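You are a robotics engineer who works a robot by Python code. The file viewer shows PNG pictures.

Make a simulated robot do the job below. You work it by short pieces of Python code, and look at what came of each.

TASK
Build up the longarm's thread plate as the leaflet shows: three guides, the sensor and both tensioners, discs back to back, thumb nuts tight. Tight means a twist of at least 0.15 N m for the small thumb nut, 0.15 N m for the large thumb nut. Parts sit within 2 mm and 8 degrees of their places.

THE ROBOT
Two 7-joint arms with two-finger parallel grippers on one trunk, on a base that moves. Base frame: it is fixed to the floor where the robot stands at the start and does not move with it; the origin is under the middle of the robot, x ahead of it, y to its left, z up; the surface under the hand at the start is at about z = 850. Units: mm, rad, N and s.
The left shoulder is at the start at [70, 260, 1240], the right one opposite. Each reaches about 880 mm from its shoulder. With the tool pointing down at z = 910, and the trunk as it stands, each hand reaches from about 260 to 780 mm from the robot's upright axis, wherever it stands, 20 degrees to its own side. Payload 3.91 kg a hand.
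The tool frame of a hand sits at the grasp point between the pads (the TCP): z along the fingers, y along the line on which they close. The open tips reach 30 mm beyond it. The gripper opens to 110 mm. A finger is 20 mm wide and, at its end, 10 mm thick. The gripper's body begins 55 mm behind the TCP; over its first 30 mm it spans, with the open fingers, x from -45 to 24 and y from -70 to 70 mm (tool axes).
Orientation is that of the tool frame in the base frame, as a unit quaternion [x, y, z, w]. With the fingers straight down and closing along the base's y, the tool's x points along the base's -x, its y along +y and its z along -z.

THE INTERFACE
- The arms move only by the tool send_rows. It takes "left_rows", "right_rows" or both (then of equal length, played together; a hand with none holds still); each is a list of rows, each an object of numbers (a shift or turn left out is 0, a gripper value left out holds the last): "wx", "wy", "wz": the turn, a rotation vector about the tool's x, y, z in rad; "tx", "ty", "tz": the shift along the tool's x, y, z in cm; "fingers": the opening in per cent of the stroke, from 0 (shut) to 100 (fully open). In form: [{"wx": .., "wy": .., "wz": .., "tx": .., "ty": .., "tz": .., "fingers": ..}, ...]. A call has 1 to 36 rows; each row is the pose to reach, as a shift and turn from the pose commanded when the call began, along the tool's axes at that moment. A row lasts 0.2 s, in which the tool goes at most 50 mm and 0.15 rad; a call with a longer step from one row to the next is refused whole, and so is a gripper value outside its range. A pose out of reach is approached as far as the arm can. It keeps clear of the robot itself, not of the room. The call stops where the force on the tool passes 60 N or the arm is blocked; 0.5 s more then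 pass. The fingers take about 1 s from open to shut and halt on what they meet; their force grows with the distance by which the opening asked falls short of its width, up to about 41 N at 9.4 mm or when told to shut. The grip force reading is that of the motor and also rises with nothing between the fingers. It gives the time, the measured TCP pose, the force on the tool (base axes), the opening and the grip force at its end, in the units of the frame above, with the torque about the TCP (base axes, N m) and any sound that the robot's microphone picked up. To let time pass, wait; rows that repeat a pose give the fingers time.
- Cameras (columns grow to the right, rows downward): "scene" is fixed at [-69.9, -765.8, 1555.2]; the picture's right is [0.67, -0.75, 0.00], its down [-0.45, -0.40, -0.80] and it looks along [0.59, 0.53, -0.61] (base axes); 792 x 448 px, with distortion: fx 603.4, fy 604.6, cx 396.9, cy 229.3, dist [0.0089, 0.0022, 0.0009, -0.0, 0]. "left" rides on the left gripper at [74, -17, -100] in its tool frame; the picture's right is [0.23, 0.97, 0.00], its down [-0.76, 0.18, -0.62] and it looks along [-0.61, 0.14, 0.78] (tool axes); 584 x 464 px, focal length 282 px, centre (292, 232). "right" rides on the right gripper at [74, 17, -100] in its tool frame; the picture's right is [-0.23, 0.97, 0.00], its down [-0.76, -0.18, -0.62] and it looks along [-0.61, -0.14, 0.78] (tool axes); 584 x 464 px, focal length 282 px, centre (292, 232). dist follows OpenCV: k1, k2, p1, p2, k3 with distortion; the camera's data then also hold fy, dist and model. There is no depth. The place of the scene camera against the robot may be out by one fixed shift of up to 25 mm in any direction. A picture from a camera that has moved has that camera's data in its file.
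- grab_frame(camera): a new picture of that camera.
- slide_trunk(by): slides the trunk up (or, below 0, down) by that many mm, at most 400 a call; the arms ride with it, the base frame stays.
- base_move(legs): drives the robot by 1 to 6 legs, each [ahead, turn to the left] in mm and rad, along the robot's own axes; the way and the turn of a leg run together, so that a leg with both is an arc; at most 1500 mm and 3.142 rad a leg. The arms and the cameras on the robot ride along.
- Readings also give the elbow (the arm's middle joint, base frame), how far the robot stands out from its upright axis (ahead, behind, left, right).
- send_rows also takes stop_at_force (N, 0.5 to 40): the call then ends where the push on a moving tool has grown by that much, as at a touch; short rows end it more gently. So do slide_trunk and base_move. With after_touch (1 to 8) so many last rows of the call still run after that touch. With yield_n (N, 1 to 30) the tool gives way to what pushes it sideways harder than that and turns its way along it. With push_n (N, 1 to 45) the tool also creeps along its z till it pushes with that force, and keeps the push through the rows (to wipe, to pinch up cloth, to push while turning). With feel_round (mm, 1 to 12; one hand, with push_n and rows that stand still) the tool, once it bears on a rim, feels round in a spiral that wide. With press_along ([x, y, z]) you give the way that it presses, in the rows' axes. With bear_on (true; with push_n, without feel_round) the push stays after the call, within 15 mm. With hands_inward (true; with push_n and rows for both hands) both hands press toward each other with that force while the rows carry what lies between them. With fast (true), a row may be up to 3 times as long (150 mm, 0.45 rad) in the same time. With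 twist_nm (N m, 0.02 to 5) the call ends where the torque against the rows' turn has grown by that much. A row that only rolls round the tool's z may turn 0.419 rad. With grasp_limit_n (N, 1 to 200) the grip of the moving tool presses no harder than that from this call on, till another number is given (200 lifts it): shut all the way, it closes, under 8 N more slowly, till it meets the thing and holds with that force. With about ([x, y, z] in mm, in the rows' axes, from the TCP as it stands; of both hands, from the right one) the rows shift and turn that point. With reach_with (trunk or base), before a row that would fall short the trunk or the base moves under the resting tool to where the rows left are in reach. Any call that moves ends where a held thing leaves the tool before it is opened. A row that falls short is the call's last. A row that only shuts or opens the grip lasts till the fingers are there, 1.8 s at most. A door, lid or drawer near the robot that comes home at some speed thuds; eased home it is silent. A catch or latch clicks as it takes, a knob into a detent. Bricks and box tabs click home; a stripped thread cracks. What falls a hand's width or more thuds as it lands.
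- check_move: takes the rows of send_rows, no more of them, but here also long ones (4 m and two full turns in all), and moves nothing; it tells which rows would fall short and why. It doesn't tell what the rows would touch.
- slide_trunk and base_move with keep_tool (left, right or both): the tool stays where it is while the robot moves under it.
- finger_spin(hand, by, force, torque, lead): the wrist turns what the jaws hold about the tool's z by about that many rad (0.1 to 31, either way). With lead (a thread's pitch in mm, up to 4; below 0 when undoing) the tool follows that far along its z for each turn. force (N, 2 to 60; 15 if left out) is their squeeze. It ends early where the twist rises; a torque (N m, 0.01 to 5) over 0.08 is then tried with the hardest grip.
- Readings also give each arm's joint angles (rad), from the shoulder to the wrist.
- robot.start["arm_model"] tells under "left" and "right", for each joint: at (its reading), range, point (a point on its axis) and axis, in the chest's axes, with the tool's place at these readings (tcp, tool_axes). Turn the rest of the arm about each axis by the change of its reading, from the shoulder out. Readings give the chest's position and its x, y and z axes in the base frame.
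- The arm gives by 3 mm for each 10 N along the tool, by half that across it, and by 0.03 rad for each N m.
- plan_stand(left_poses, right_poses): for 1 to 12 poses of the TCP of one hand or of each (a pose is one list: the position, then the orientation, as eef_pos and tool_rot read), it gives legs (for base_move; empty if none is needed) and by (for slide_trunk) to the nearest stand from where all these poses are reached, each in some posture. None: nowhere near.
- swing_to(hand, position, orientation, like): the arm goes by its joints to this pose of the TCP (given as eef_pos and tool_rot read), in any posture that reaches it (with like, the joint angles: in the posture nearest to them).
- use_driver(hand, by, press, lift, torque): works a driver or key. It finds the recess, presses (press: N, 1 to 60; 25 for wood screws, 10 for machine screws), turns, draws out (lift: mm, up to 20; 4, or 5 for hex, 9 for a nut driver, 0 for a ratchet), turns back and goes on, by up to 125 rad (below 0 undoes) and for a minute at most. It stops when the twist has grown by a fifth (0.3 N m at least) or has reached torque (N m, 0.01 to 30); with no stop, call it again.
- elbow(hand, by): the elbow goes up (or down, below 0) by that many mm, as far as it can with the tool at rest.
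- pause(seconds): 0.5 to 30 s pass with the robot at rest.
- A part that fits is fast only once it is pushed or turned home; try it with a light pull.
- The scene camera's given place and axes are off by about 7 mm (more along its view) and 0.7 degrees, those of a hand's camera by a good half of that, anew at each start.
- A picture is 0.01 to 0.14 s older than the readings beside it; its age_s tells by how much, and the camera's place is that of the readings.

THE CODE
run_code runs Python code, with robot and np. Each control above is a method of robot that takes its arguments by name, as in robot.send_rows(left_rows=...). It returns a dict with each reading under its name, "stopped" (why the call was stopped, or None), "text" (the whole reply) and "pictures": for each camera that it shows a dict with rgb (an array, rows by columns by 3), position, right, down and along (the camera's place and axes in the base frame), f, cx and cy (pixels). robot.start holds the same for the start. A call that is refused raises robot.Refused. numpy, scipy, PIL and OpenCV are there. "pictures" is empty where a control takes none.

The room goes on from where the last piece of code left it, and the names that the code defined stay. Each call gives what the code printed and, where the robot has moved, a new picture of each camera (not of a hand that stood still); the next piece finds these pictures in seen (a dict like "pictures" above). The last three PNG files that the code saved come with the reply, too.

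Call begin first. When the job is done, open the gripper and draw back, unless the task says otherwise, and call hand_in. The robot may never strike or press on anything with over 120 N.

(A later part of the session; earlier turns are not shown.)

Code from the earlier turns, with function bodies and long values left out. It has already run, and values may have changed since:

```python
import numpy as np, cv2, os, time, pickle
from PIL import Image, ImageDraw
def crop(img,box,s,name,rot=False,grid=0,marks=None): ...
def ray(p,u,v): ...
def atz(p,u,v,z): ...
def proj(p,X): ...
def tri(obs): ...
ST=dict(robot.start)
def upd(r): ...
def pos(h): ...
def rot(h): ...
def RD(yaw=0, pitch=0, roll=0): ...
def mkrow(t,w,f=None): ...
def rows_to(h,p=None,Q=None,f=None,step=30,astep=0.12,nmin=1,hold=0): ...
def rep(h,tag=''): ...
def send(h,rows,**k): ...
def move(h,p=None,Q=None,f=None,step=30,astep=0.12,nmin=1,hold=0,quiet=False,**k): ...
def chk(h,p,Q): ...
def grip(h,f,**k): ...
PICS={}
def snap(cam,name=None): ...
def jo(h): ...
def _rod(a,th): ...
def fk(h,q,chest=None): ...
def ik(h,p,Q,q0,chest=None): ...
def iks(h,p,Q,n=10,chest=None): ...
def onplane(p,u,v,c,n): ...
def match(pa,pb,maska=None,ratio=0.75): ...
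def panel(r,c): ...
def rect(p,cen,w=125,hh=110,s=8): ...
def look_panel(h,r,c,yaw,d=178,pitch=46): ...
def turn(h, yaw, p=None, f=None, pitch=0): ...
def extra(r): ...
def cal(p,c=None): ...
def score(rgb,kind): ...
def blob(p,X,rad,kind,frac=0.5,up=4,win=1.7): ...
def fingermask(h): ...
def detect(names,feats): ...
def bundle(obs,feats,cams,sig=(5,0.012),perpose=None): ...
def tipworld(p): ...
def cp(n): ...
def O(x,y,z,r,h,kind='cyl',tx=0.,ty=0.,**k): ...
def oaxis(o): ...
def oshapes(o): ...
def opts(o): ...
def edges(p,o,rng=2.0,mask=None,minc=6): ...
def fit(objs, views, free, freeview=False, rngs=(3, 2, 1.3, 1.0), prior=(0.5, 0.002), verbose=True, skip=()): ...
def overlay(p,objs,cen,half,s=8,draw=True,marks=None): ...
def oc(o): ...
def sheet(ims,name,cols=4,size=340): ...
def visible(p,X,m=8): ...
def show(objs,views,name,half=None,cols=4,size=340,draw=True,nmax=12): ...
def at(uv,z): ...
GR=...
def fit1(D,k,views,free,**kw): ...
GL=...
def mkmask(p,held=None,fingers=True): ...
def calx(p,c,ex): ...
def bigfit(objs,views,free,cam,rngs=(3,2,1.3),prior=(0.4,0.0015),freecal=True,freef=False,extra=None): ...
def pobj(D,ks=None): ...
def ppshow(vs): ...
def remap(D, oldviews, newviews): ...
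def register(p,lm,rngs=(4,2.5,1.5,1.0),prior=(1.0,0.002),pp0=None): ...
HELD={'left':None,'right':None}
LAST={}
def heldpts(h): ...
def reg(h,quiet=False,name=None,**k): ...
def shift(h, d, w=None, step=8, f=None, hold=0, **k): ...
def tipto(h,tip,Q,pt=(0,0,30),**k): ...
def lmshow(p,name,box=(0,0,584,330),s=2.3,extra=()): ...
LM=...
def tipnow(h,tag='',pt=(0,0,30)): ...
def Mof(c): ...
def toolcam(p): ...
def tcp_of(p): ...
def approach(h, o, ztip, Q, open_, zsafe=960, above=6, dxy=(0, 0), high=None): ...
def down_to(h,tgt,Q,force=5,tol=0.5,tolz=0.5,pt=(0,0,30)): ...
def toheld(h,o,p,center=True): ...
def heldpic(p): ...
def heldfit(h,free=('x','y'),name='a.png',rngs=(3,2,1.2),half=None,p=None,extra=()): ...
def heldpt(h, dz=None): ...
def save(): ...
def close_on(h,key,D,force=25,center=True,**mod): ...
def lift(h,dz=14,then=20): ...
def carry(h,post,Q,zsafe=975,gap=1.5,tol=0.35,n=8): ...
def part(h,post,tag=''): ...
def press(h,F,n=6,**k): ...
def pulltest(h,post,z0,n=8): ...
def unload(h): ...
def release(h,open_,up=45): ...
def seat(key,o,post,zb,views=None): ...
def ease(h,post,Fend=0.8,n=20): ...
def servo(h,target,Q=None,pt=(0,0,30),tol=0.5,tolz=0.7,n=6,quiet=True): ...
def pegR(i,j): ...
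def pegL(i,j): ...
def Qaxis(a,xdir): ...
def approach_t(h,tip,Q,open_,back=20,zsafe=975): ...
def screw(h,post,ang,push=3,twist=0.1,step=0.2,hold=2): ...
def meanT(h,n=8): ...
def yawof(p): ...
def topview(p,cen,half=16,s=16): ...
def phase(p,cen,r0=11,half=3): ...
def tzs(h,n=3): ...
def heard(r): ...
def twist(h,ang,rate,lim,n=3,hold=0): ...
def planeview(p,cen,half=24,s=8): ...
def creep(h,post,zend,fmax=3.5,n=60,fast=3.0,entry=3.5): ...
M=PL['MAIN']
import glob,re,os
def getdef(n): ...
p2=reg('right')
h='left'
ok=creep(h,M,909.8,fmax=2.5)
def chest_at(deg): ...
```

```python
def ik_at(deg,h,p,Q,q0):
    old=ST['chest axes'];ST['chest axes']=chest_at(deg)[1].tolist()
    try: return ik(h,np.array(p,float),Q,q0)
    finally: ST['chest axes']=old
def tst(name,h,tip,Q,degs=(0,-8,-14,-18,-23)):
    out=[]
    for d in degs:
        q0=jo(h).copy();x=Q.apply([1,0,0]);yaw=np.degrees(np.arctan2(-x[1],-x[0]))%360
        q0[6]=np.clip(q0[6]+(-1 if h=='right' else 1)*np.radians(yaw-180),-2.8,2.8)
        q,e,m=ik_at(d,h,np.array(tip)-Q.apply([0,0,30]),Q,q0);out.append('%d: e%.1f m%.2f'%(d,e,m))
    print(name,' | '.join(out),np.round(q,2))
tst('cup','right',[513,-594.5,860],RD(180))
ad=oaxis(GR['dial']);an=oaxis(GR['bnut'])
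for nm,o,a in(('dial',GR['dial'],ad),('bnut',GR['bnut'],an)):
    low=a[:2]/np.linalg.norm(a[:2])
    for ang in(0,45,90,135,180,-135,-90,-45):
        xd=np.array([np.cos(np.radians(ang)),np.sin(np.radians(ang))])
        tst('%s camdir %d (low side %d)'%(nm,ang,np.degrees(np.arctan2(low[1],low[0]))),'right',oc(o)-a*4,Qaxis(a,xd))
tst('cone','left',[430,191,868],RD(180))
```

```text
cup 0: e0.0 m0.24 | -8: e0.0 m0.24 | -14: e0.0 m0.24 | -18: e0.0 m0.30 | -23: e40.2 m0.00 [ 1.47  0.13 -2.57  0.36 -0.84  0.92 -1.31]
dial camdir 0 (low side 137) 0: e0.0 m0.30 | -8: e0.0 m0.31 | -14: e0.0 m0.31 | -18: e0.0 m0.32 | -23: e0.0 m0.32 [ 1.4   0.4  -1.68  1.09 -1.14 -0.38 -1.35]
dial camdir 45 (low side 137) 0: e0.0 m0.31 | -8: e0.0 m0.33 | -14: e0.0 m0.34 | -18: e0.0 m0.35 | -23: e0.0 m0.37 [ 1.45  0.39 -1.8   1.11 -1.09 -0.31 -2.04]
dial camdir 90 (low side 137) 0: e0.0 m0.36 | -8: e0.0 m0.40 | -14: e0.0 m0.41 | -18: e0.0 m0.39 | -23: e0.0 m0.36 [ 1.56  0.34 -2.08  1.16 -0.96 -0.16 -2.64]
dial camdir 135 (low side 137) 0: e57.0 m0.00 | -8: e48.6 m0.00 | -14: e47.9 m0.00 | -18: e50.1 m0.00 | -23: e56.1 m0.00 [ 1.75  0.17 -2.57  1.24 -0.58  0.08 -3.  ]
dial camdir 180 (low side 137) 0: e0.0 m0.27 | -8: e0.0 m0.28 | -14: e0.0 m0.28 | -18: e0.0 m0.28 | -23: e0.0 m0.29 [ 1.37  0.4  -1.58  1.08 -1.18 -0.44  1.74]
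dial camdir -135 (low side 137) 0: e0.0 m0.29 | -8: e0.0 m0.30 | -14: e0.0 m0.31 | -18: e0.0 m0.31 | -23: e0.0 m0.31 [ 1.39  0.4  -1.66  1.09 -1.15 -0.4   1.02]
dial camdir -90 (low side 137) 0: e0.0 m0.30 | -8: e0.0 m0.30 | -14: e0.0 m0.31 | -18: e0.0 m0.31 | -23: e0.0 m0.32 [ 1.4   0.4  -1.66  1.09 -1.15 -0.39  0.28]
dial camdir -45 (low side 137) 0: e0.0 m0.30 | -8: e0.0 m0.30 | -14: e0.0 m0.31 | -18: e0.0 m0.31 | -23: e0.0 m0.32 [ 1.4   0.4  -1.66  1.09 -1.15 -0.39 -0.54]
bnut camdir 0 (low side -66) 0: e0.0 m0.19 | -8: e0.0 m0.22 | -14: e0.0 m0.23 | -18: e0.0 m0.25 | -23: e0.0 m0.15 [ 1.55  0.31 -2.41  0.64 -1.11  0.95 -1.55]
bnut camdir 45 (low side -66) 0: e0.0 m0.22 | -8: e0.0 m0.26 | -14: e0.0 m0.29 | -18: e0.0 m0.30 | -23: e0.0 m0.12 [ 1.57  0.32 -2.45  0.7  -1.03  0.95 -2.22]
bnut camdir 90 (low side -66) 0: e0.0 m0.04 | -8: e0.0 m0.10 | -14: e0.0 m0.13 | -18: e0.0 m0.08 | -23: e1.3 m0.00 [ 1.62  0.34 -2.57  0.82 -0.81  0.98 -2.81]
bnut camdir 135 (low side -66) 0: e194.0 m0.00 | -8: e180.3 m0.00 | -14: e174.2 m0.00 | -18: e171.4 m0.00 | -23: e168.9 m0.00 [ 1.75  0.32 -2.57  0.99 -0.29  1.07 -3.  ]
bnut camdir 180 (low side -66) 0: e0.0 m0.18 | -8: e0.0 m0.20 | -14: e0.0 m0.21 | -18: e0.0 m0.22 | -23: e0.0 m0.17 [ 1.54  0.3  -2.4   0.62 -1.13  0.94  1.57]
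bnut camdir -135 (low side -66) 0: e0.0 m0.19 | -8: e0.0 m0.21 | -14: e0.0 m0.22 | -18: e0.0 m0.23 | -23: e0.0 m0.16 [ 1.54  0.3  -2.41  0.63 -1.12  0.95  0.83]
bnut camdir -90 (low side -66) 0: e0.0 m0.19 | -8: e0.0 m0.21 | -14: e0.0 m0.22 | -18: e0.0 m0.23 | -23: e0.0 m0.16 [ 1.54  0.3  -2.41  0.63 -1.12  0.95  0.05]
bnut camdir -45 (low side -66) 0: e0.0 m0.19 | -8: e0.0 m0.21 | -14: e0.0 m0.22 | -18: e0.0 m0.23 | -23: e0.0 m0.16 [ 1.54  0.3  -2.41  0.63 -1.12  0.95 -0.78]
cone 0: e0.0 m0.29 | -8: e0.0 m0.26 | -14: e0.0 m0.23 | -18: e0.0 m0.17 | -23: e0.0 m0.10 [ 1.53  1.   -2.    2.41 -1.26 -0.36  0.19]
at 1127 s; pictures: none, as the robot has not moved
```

```python
r=upd(robot.base_move(legs=[[0,0.175]]));extra(r);print(ST['chest axes'][0],ST['chest position'])
for hh in('left','right'): reg(hh,rngs=(6,4,2.5,1.5,1),prior=(2,0.003))
h='right';o=GR['cup'];Q=RD(180)
p=approach(h,o,860,Q,42,zsafe=975,high=885)
PICS['cupA']=p
show([o],[p],'a.png',half=28,size=600,draw=False)
```

```text
[0.9741, -0.2263, -0.0002] [-0.3, -0.6, 1261.8]
reg tip [ 452.47  198.15 1012.79] corr [ 0.5  -0.16  0.08] tilt [-0.18  0.33] med 0.13 n 469 14
reg tip [ 547.6  -416.91 1018.07] corr [-0.88 -1.06  0.97] tilt [-0.18  0.03] med 0.18 n 824 21
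 right t 1130.4 p [ 513.8 -596.7 1007.3] ypr [-180.     0.2    0. ] F [ 1.   0.8 -0.7] T [ 0.02  0.01 -0.01] w 42.0 gf 0.1 stop None
  servo 3 err [ 0.54 -0.39 -0.16] ang [ 0.06  0.54 -0.1 ] med 0.22 n 582 12
at 1135 s; pictures: scene, right, left
```

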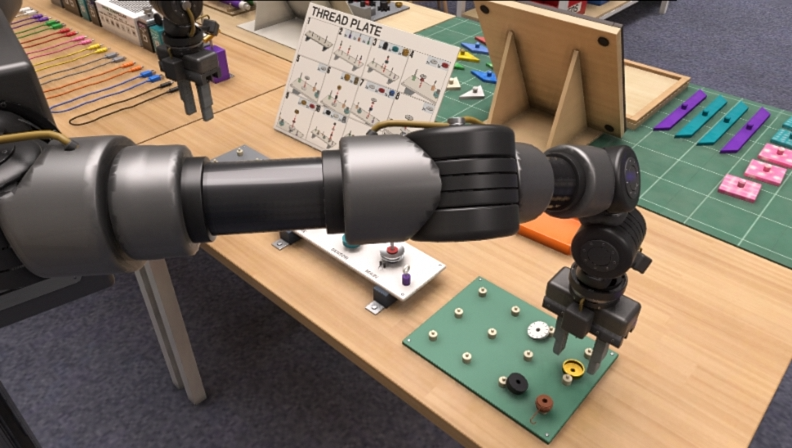

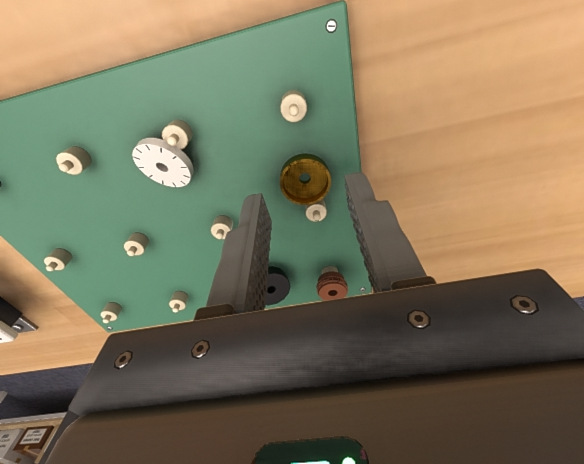

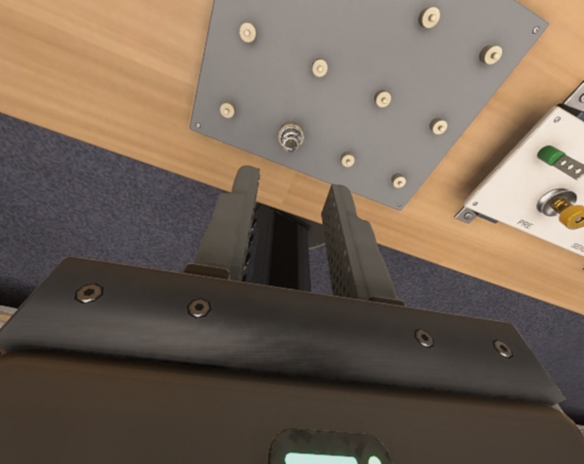

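```python
print(getdef('visible'),getdef('overlay'),getdef('opts'))
vs=[p,p2]
c=O(513,-594.5,865.5,15.2,7.5)
cen=oc(c)-[0,0,4]
sheet([overlay(v,[c],cen,28,draw=dr) for v in vs for dr in(False,True)],'a.png',2,550)
```

```text
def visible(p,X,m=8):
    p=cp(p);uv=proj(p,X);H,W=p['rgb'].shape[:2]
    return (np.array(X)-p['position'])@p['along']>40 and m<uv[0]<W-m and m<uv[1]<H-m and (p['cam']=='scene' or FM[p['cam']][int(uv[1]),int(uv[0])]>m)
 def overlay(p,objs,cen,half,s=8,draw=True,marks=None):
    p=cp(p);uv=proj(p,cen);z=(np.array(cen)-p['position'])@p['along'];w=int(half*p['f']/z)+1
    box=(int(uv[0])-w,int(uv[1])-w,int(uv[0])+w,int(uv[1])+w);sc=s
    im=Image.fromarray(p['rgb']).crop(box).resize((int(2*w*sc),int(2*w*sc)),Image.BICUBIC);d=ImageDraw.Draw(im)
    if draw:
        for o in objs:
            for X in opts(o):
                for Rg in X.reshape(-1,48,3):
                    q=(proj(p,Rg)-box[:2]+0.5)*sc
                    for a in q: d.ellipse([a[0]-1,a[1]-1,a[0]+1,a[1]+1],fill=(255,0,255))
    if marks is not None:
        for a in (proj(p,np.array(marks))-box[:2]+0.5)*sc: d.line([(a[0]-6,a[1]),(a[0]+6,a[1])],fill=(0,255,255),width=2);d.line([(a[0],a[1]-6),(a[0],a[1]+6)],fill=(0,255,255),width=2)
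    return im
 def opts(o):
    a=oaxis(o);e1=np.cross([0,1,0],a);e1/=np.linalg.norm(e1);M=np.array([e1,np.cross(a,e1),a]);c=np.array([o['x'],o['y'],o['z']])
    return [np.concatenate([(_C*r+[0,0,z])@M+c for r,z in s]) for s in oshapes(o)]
at 1135 s; pictures: a.png
```

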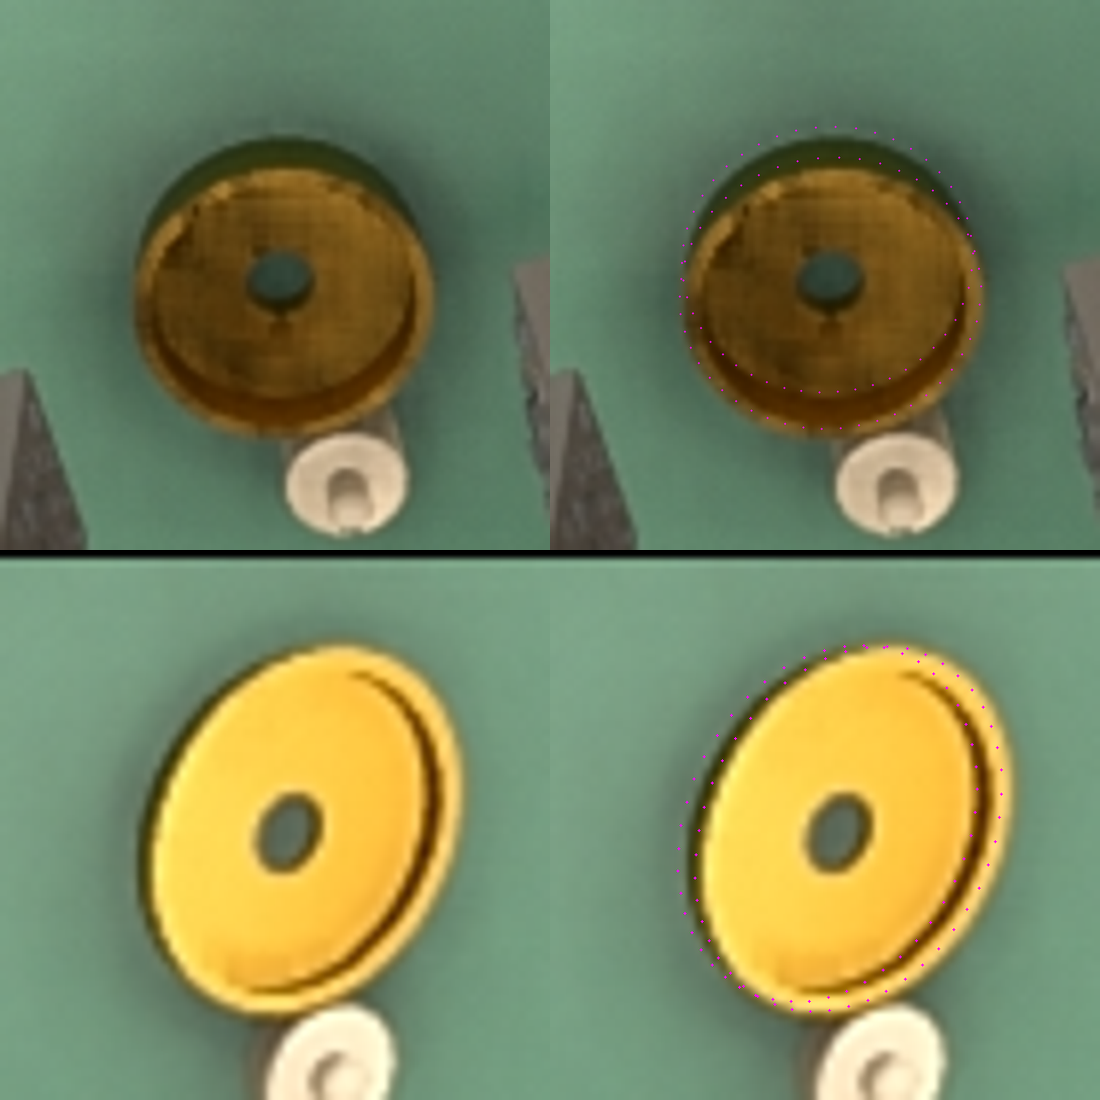

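```python
print(getdef('oshapes'),getdef('edges'))
c=O(512.8,-594.9,866.3,15.1,8.2)
Dc={'c':c};fit1(Dc,'c',vs,['x','y','z','r','h'],rngs=(1.2,1.0,0.8))
hl=O(512.8,-594.9,860.3,3.4,0,'ring');fit({'hl':hl},vs,{'hl':['x','y','z','r']},rngs=(2,1.3,1))
sheet([overlay(v,[c,hl],cen,22,draw=dr) for v in vs for dr in(True,)],'a.png',2,600)
```

```text
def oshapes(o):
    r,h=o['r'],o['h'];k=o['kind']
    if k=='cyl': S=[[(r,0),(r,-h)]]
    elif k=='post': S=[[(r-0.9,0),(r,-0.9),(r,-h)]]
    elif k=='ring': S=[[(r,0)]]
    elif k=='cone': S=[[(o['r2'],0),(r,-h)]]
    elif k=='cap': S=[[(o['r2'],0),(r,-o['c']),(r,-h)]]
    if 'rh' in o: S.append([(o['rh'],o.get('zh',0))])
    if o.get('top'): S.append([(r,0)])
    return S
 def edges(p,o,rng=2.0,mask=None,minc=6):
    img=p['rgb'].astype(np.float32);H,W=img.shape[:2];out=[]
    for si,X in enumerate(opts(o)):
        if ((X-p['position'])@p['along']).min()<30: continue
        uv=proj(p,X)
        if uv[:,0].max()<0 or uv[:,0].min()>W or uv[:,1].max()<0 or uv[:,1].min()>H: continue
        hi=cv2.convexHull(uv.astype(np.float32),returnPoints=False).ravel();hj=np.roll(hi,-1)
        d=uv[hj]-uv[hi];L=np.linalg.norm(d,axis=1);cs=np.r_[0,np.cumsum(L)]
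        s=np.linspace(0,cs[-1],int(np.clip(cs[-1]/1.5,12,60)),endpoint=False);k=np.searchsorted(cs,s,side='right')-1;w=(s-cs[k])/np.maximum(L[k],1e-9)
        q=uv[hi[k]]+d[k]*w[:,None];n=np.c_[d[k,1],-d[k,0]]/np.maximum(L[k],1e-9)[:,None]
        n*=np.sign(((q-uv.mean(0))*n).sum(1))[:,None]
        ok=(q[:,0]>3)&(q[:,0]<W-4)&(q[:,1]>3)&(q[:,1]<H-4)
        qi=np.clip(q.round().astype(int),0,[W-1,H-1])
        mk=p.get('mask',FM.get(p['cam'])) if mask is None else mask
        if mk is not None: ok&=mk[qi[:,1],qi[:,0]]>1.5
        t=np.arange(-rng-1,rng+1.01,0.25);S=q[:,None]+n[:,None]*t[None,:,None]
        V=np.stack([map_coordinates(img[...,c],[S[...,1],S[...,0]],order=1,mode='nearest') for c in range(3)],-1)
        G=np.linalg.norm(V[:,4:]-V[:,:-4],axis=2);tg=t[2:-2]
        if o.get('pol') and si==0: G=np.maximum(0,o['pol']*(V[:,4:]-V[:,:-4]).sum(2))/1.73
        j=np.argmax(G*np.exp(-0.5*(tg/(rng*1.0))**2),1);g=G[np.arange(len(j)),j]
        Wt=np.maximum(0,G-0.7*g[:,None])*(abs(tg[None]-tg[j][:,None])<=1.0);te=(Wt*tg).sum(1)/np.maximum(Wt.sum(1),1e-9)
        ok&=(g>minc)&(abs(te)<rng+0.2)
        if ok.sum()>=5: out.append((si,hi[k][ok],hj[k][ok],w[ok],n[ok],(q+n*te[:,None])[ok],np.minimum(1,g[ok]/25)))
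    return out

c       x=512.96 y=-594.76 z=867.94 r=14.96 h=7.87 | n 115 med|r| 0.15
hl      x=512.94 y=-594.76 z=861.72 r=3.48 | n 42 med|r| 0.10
at 1135 s; pictures: a.png
```

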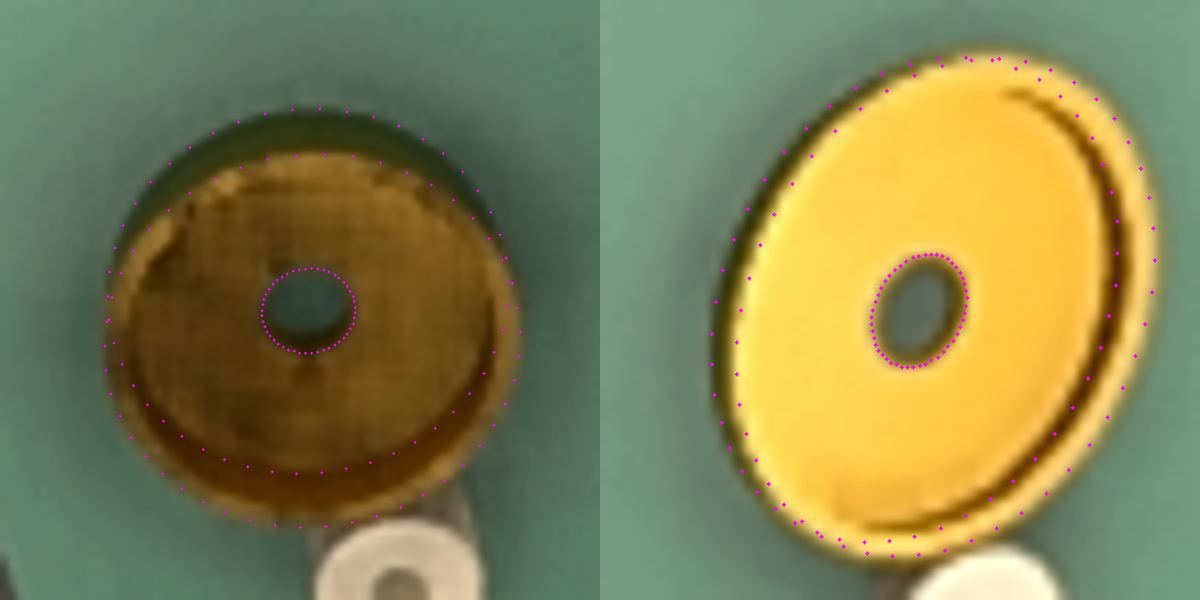

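```python
GR['cup']=dict(c,rh=3.45,zh=-6.2);o=GR['cup'];LM['cup']=dict(o)
p=down_to(h,[o['x'],o['y'],862.3],Q)
if p is not None:
    close_on(h,'cup',GR,22)
    HELD[h].update(tx=0.,ty=0.)
    lift(h,14,20)
    heldfit(h,('x','y'))
    print(HELD[h])
```

```text
servo 2 err [ 0.08 -0.28 -0.12] ang [ 0.05  0.59 -0.06] med 0.18 n 503 10
closed right t 1139.7 p [ 513.1 -593.   892.4] ypr [-180.    -0.5    0.2] F [ 1.  -0.2  0.4] T [ 0.01  0.   -0.03] w 30.1 gf 20.0 stop None
reg tip [ 513.26 -594.68  862.17] corr [-0.08 -1.56 -0.23] tilt [0.56 0.  ] med 0.20 n 433 10
held as grasped {'x': np.float64(0.24), 'y': np.float64(0.08), 'z': np.float64(-24.24), 'tx': np.float64(-0.01), 'ty': np.float64(-0.0)}
lifted right t 1141.5 p [ 513.5 -592.9  905.6] ypr [-180.    -0.5    0.1] F [ 0.6  0.7 -0.1] T [ 0.   -0.02 -0.02] w 30.1 gf 20.1 stop None
held    x=0.05 y=0.02 | n 64 med|r| 0.10
{'x': 0.045278961393356146, 'y': 0.024976449226162618, 'z': np.float64(-24.2364733637742), 'r': 14.955496375304113, 'h': 7.868335433033778, 'kind': 'cyl', 'tx': 0.0, 'ty': 0.0, 'rh': 3.45, 'zh': -6.2}
at 1143 s; pictures: scene, right, a.png
```

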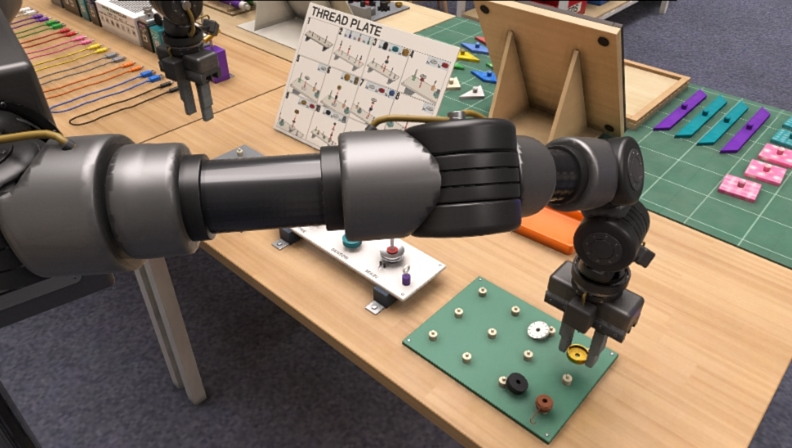

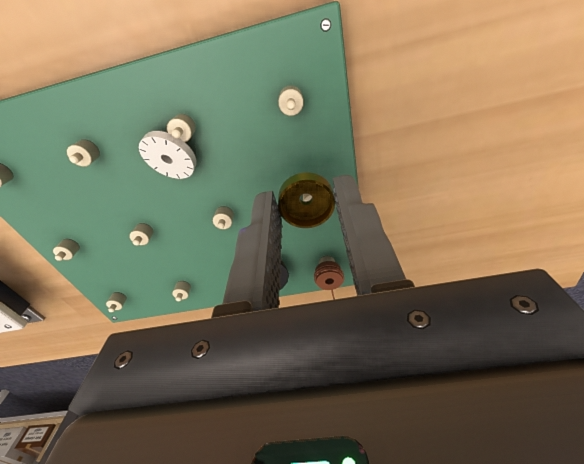

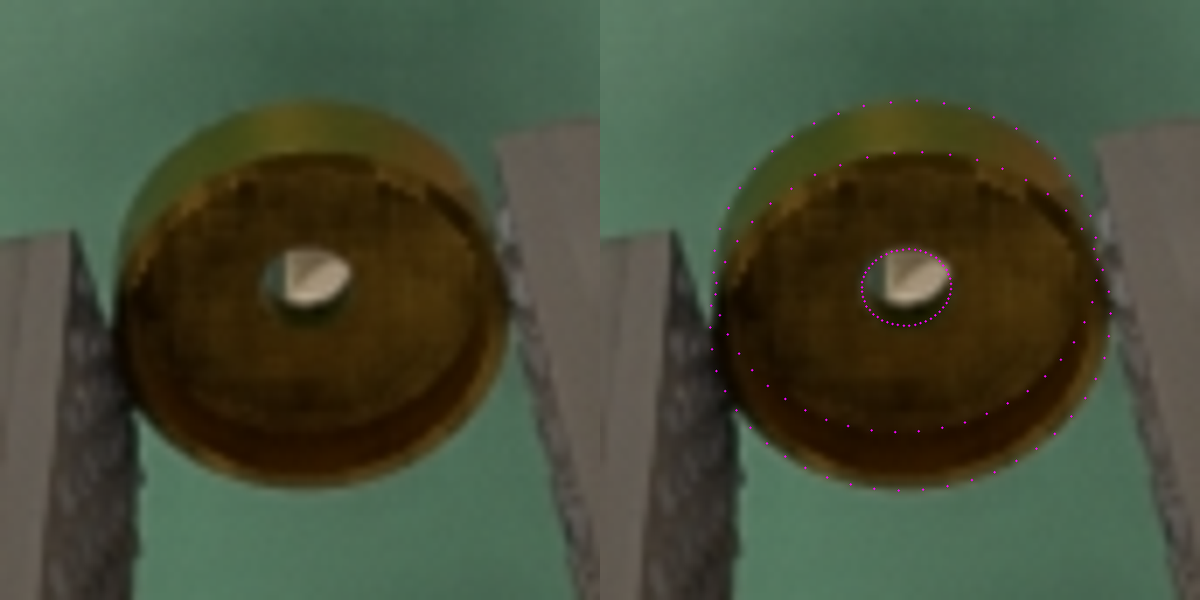

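```python
Q=RD(177)
p=carry(h,M,Q,zsafe=980,gap=1.5)
part(h,M)
ok=creep(h,M,910.0,fmax=2.5)
lmshow(LAST[h],'a.png',box=(180,90,440,290),s=4)
```

```text
right t 1147.2 p [ 496.1 -258.9 1008.8] ypr [177.3   0.3  -0.1] F [ 0.   0.1 -0.2] T [-0.03 -0.02 -0.04] w 30.1 gf 19.8 stop None
  servo 3 err [ 0.71  0.99 -0.26] ang [0.26 0.05 0.17] med 0.23 n 660 17
  servo 8 err [0.25 0.28 0.08] ang [0.27 0.06 0.18] med 0.23 n 628 16
 off [-0.25 -0.27] bottom z 952.13 (below top -1.42) F [-0.6  0.7 -0.4] w 30.1 med 0.22 16
creep False steps 20 max F [1.6 3.  3.5]
end off [-0.55 -0.15] bottom z 911.85 (below top 38.86) F [ 0.  -1.3  3.5] w 30.1 med 0.26 13
at 1169 s; pictures: scene, right, a.png
```

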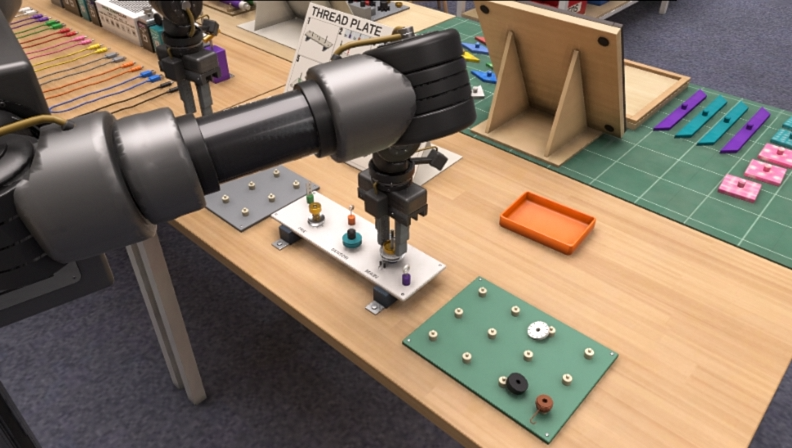

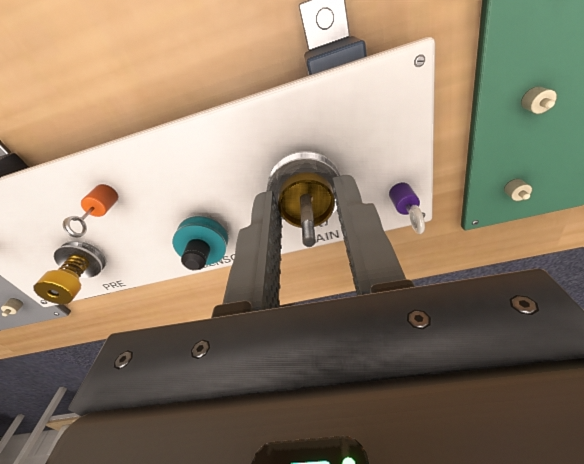

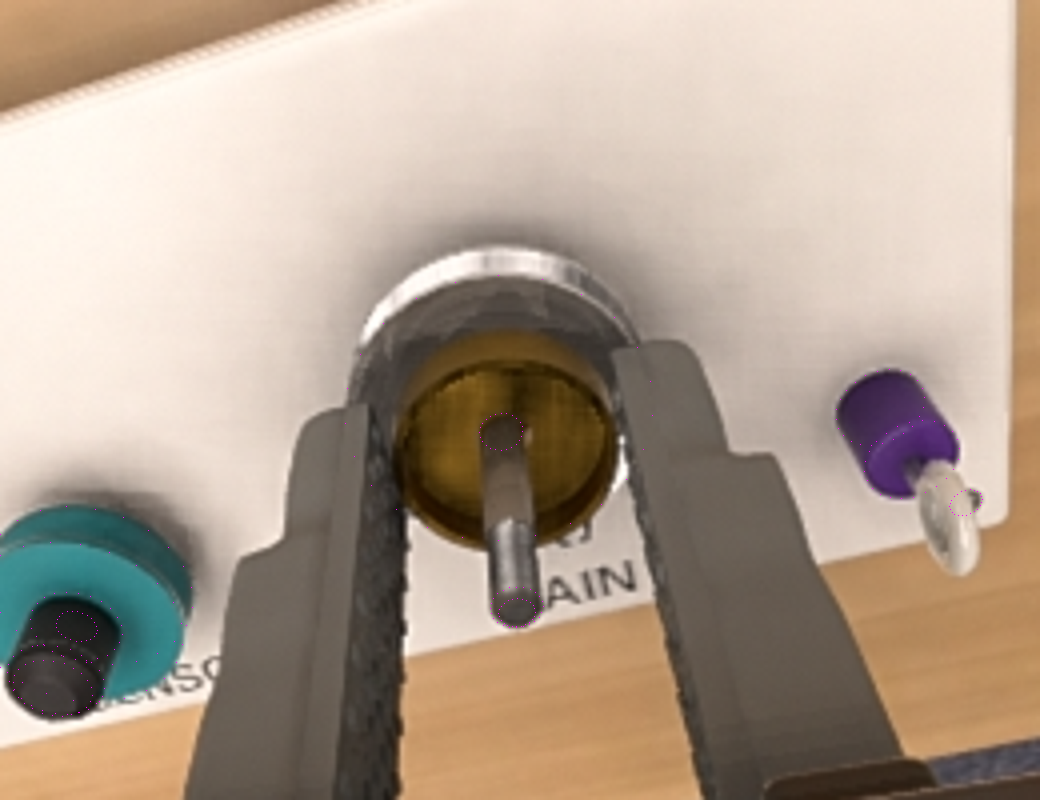

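```python
shift(h,[0.6,0.1,2.5],step=1.5,hold=1);part(h,M,'up')
for i in range(9):
    p=LAST[h];b=p['T']+p['Q'].apply(heldpt(h));e=np.array([M['x'],M['y']])-b[:2]
    shift(h,[*(0.6*e),-0.7],step=1.5,hold=1);b,F=part(h,M,str(i))
    if F[2]>3.0 or b[2]<909.7: break
print(list(PICS.keys()))
```

```text
up off [-0.37 -0.06] bottom z 912.30 (below top 38.42) F [-0.1 -0.4 -0.8] w 30.1 med 0.25 13
0 off [-0.16 -0.08] bottom z 912.61 (below top 38.11) F [-1.   0.9  0.2] w 30.1 med 0.26 13
1 off [-0.07  0.02] bottom z 911.88 (below top 38.83) F [ 0.  -0.6  1.2] w 30.1 med 0.23 13
2 off [0.02 0.05] bottom z 911.90 (below top 38.82) F [-0.6  0.4  4.8] w 30.1 med 0.24 13
['r0', 'l0', 's0', 'lf1', 'lf2', 'pan0_1', 'pan0_2', 'pan0_3', 'pan1_3', 'pan1_2', 'pan1_1', 'pan1_0', 'pan2_0', 'pan2_1', 'pan2_2', 'pan2_3', 'gl0', 'gl1', 'gl2', 'gl3', 'gl4', 'gl5', 'gl6', 'gl7', 'gl8', 'gl9', 'gl10', 'gl11', 'gl12', 'gl13', 'gl14', 'gl15', 'tmp', 'gr0', 'gr1', 'gr2', 'gr3', 'gr4', 'gr5', 'gr6', 'gr7', 'gr8', 'gr9', 'gr10', 'gr11', 'pr0', 'pr1', 'pr2', 'pr3', 'pr4', 'pr5', 'pr6', 'pr7', 'pr8', 'pc0', 'pc1', 'pc2', 'pc3', 'pc4', 'pc5', 'pc6', 'pc7', 'pc8', 'pc9', 'pl0', 'pl1', 'pl2', 'pl3', 'pl4', 'pl5', 'pl6', 'pl7', 'pl8', 'pl9', 'cupA']
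at 1171 s; pictures: scene
```

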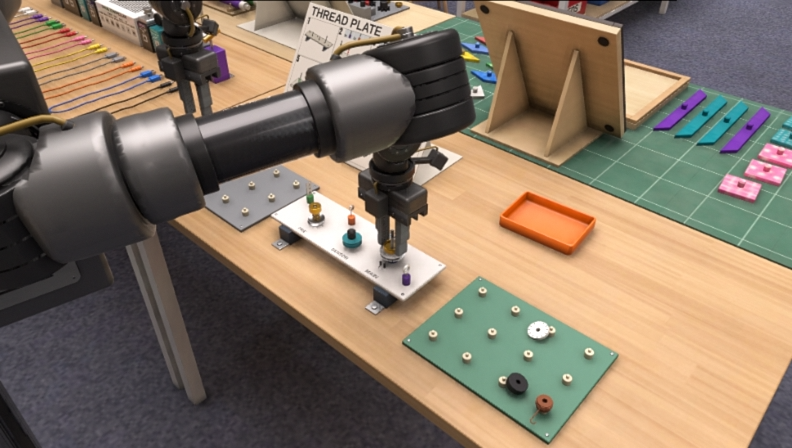

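```python
shift(h,[0,0,1.0],step=1.5,hold=1);part(h,M,'eased')
names=['pan1_3','pan1_2','pan1_1','pan1_0','pan2_0','pan2_1','pan2_2','pan2_3']
sheet([Image.fromarray(PICS[n]['rgb']).crop((60,0,524,330)) for n in names],'a.png',4,400)
print(sorted(glob.glob('*.png')))
```

```text
eased off [0.04 0.06] bottom z 911.91 (below top 38.80) F [-0.7 -1.3  2.4] w 30.1 med 0.25 13
['a.png', 'b.png', 'c.png']
at 1172 s; pictures: scene, a.png
```

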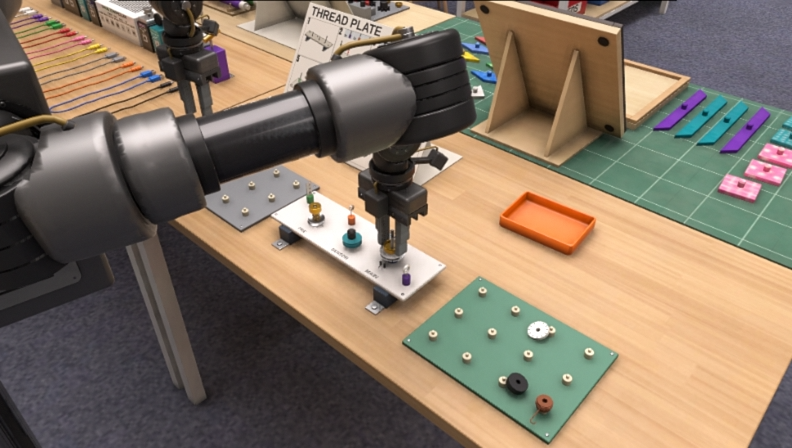

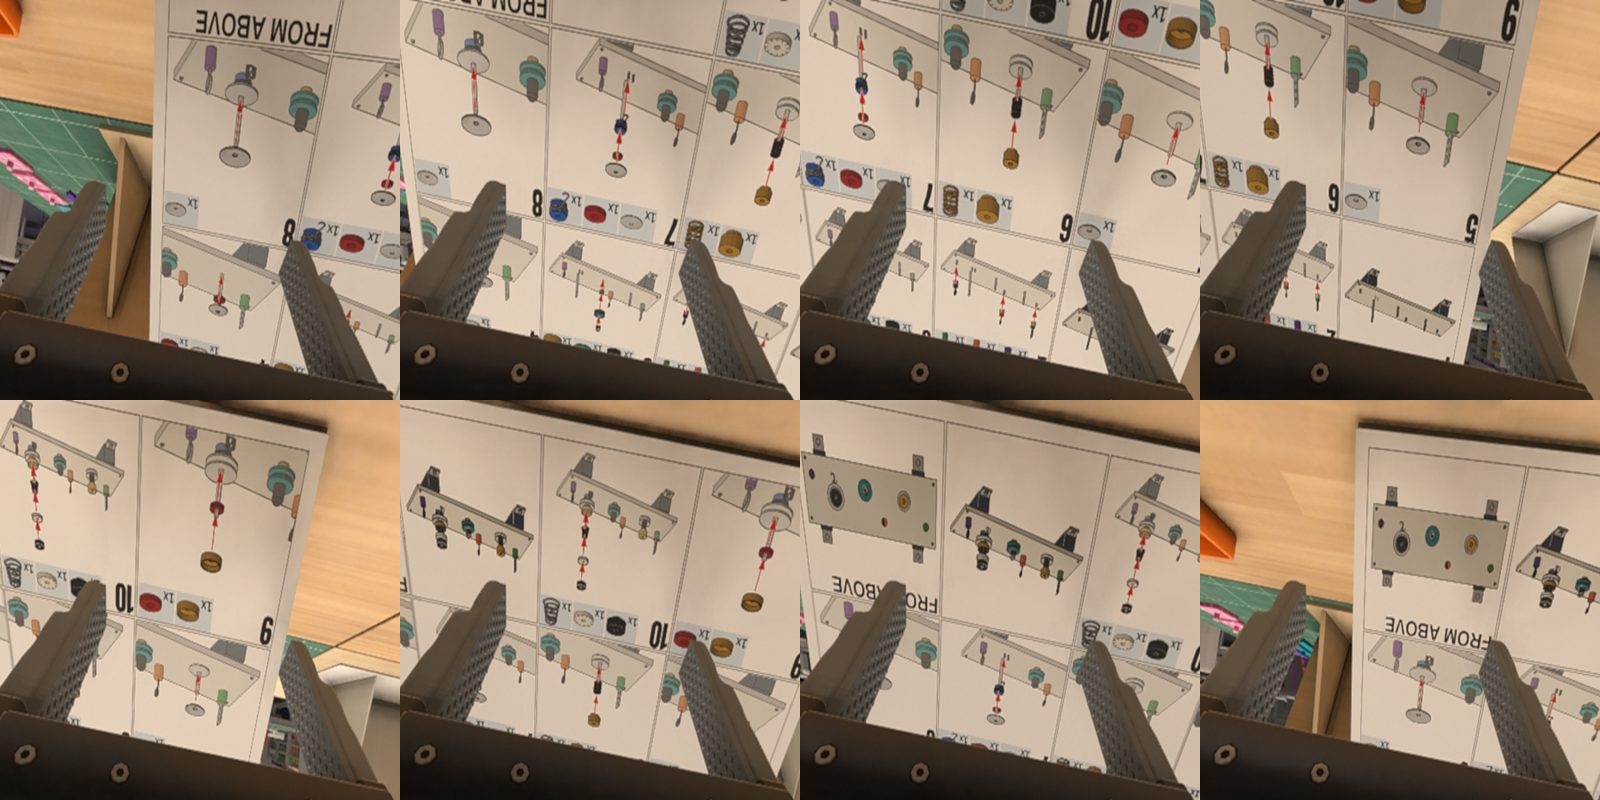

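```python
release(h,42,60)
LM['MAIN']=dict(M,h=M['z']-922)
pa=reg(h)
shift(h,[0,0,30],step=20)
turn(h,180,[470,-420,1010],f=42)
pb=reg(h)
c2=O(M['x'],M['y'],919.8,14.96,7.87)
fit({'c':c2},[pa,pb],{'c':['x','y','z','tx','ty']},rngs=(2,1.3,1))
cen=oc(c2)-[0,0,10]
sheet([overlay(v,[c2,LM['ldisc2']],cen,34,draw=dr) for v in(pa,pb) for dr in(False,True)],'a.png',2,550)
```

```text
reg tip [ 496.69 -260.22  973.17] corr [-0.76 -0.64  1.07] tilt [ 0.14 -0.3 ] med 0.22 n 716 18
 right t 1178.4 p [ 470.9 -419.  1010.6] ypr [-179.9    0.1   -0.2] F [ 0.5  0.4 -0.2] T [ 0.01 -0.01 -0.01] w 42.0 gf 0.1 stop None
reg tip [ 469.91 -420.48  980.53] corr [-0.93 -1.6  -0.07] tilt [-0.06  0.3 ] med 0.19 n 752 18
c       x=495.80 y=-258.96 z=919.25 tx=-0.007 ty=0.001 | n 115 med|r| 0.22
at 1178 s; pictures: scene, right, a.png
```

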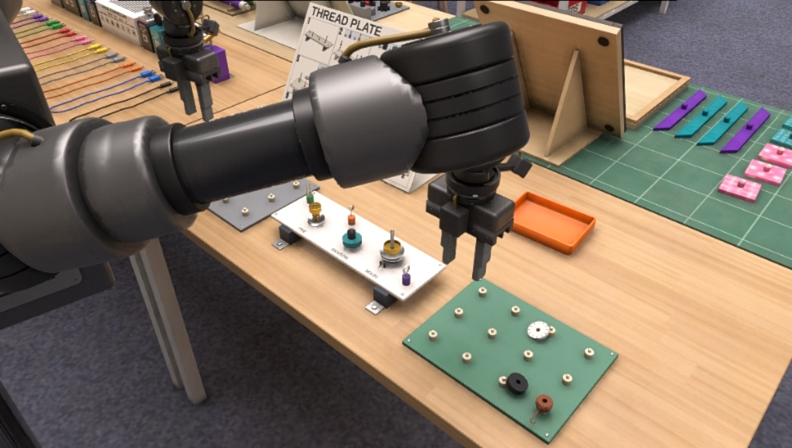

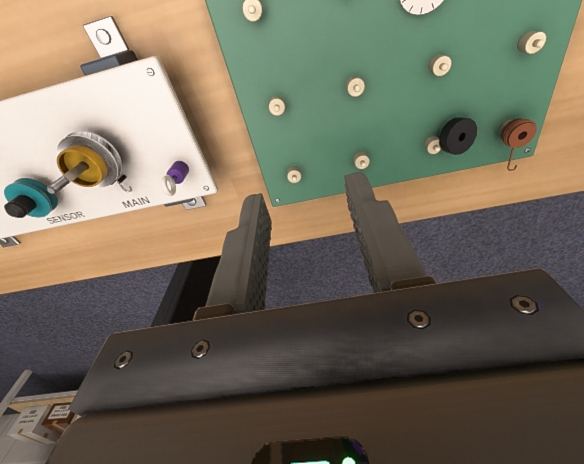

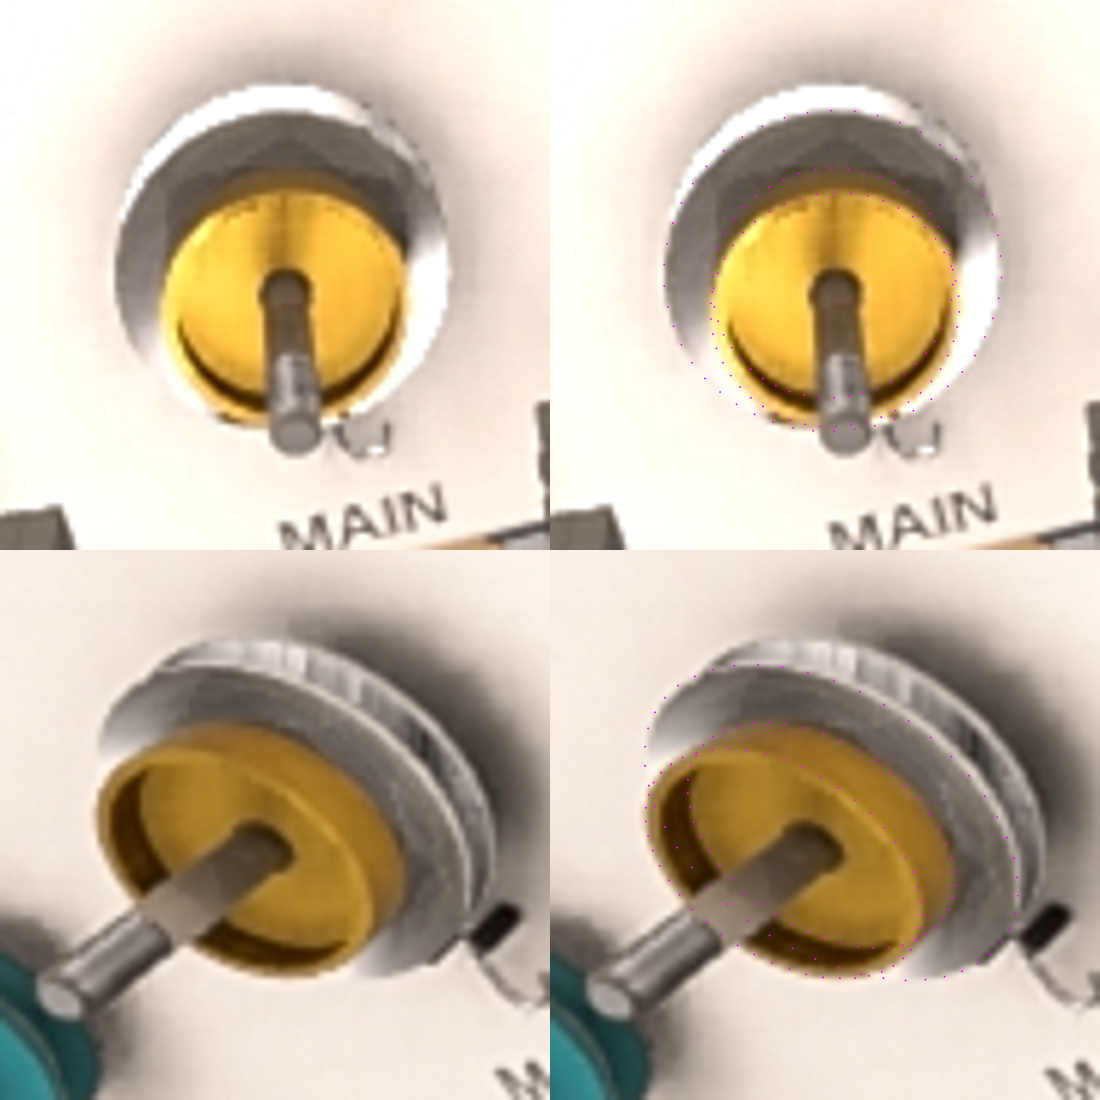

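```python
LM['cup']=dict(c2);save()
turn('right',180,[500,-470,1050],f=42)
h='left';o=GL['cone'];Q=RD(180)
LM.pop('cone',None)
p=approach(h,o,875,Q,36,zsafe=975,high=897)
PICS['coneA']=p
vs=[p]+[PICS[n] for n in PICS if n.startswith('gl') and visible(PICS[n],[430,191,880])]
print(len(vs))
cn=O(430.1,190.9,888,11,20,'cone',r2=6.3)
sheet([overlay(v,[cn],[430,191,878],22,draw=False) for v in vs[:12]],'a.png',4,380)
```

```text
right t 1179.3 p [ 499.6 -469.1 1049.4] ypr [-179.9   -0.    -0.2] F [0.3 0.6 0.7] T [ 0.01 -0.05 -0.03] w 42.0 gf 0.1 stop None
 left t 1180.2 p [ 427.2  190.8 1004.3] ypr [-180.    -0.2    0. ] F [-0.2 -0.3 -0.2] T [-0.02 -0.01  0.01] w 35.6 gf 0.1 stop None
  servo 1 err [-0.36 -0.06 -0.62] ang [-0.05 -0.01  0.05] med 0.21 n 403 8
12
at 1182 s; pictures: scene, right, left, a.png
```

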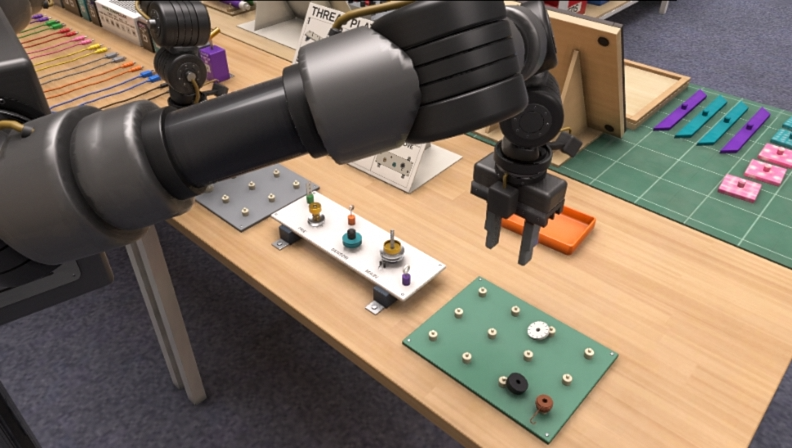

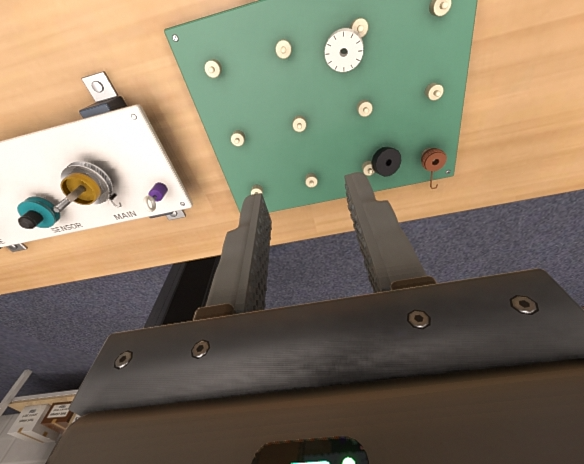

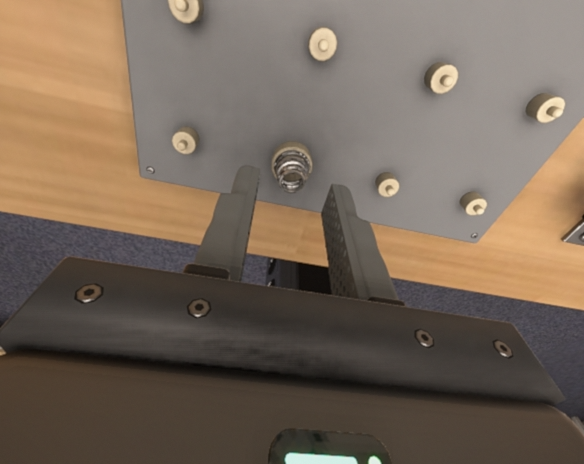

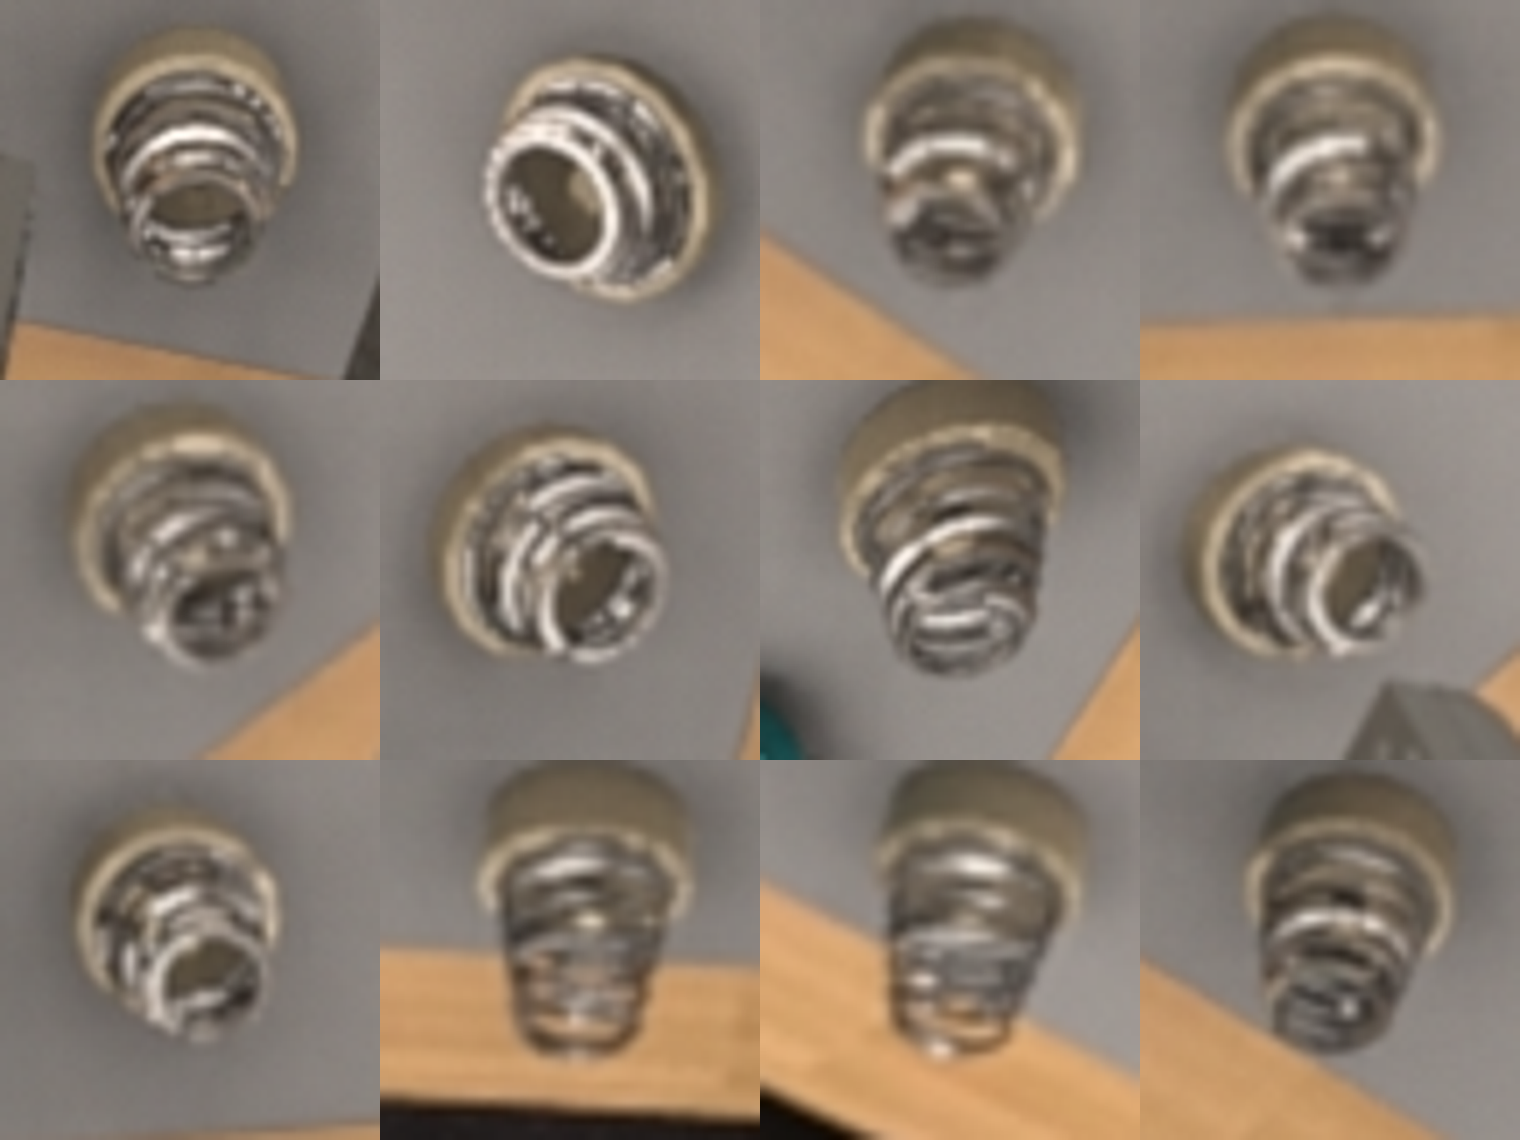

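```python
top=O(430.1,190.9,888.5,7.0,0,'ring')
fit({'t':top},[vs[i] for i in(0,1,5,7,8)],{'t':['x','y','z','r']},rngs=(1.5,1.2,1))
cn=O(top['x'],top['y'],top['z'],11,top['z']-869,'cone',r2=top['r'])
sheet([overlay(v,[cn,LM['pegC']],[430,191,878],20,draw=True) for v in [vs[i] for i in (0,1,5,6,9,11)]],'a.png',3,480)
print(LM['pegC'])
```

```text
t       x=429.34 y=191.54 z=886.55 r=6.75 | n 180 med|r| 0.43
{'x': 429.4085762452062, 'y': 62.79633027738033, 'z': 868.1685396962162, 'r': 6.306096393802851, 'h': 10.652848012732976, 'kind': 'cyl', 'tx': 0.0, 'ty': 0.0}
at 1182 s; pictures: a.png
```

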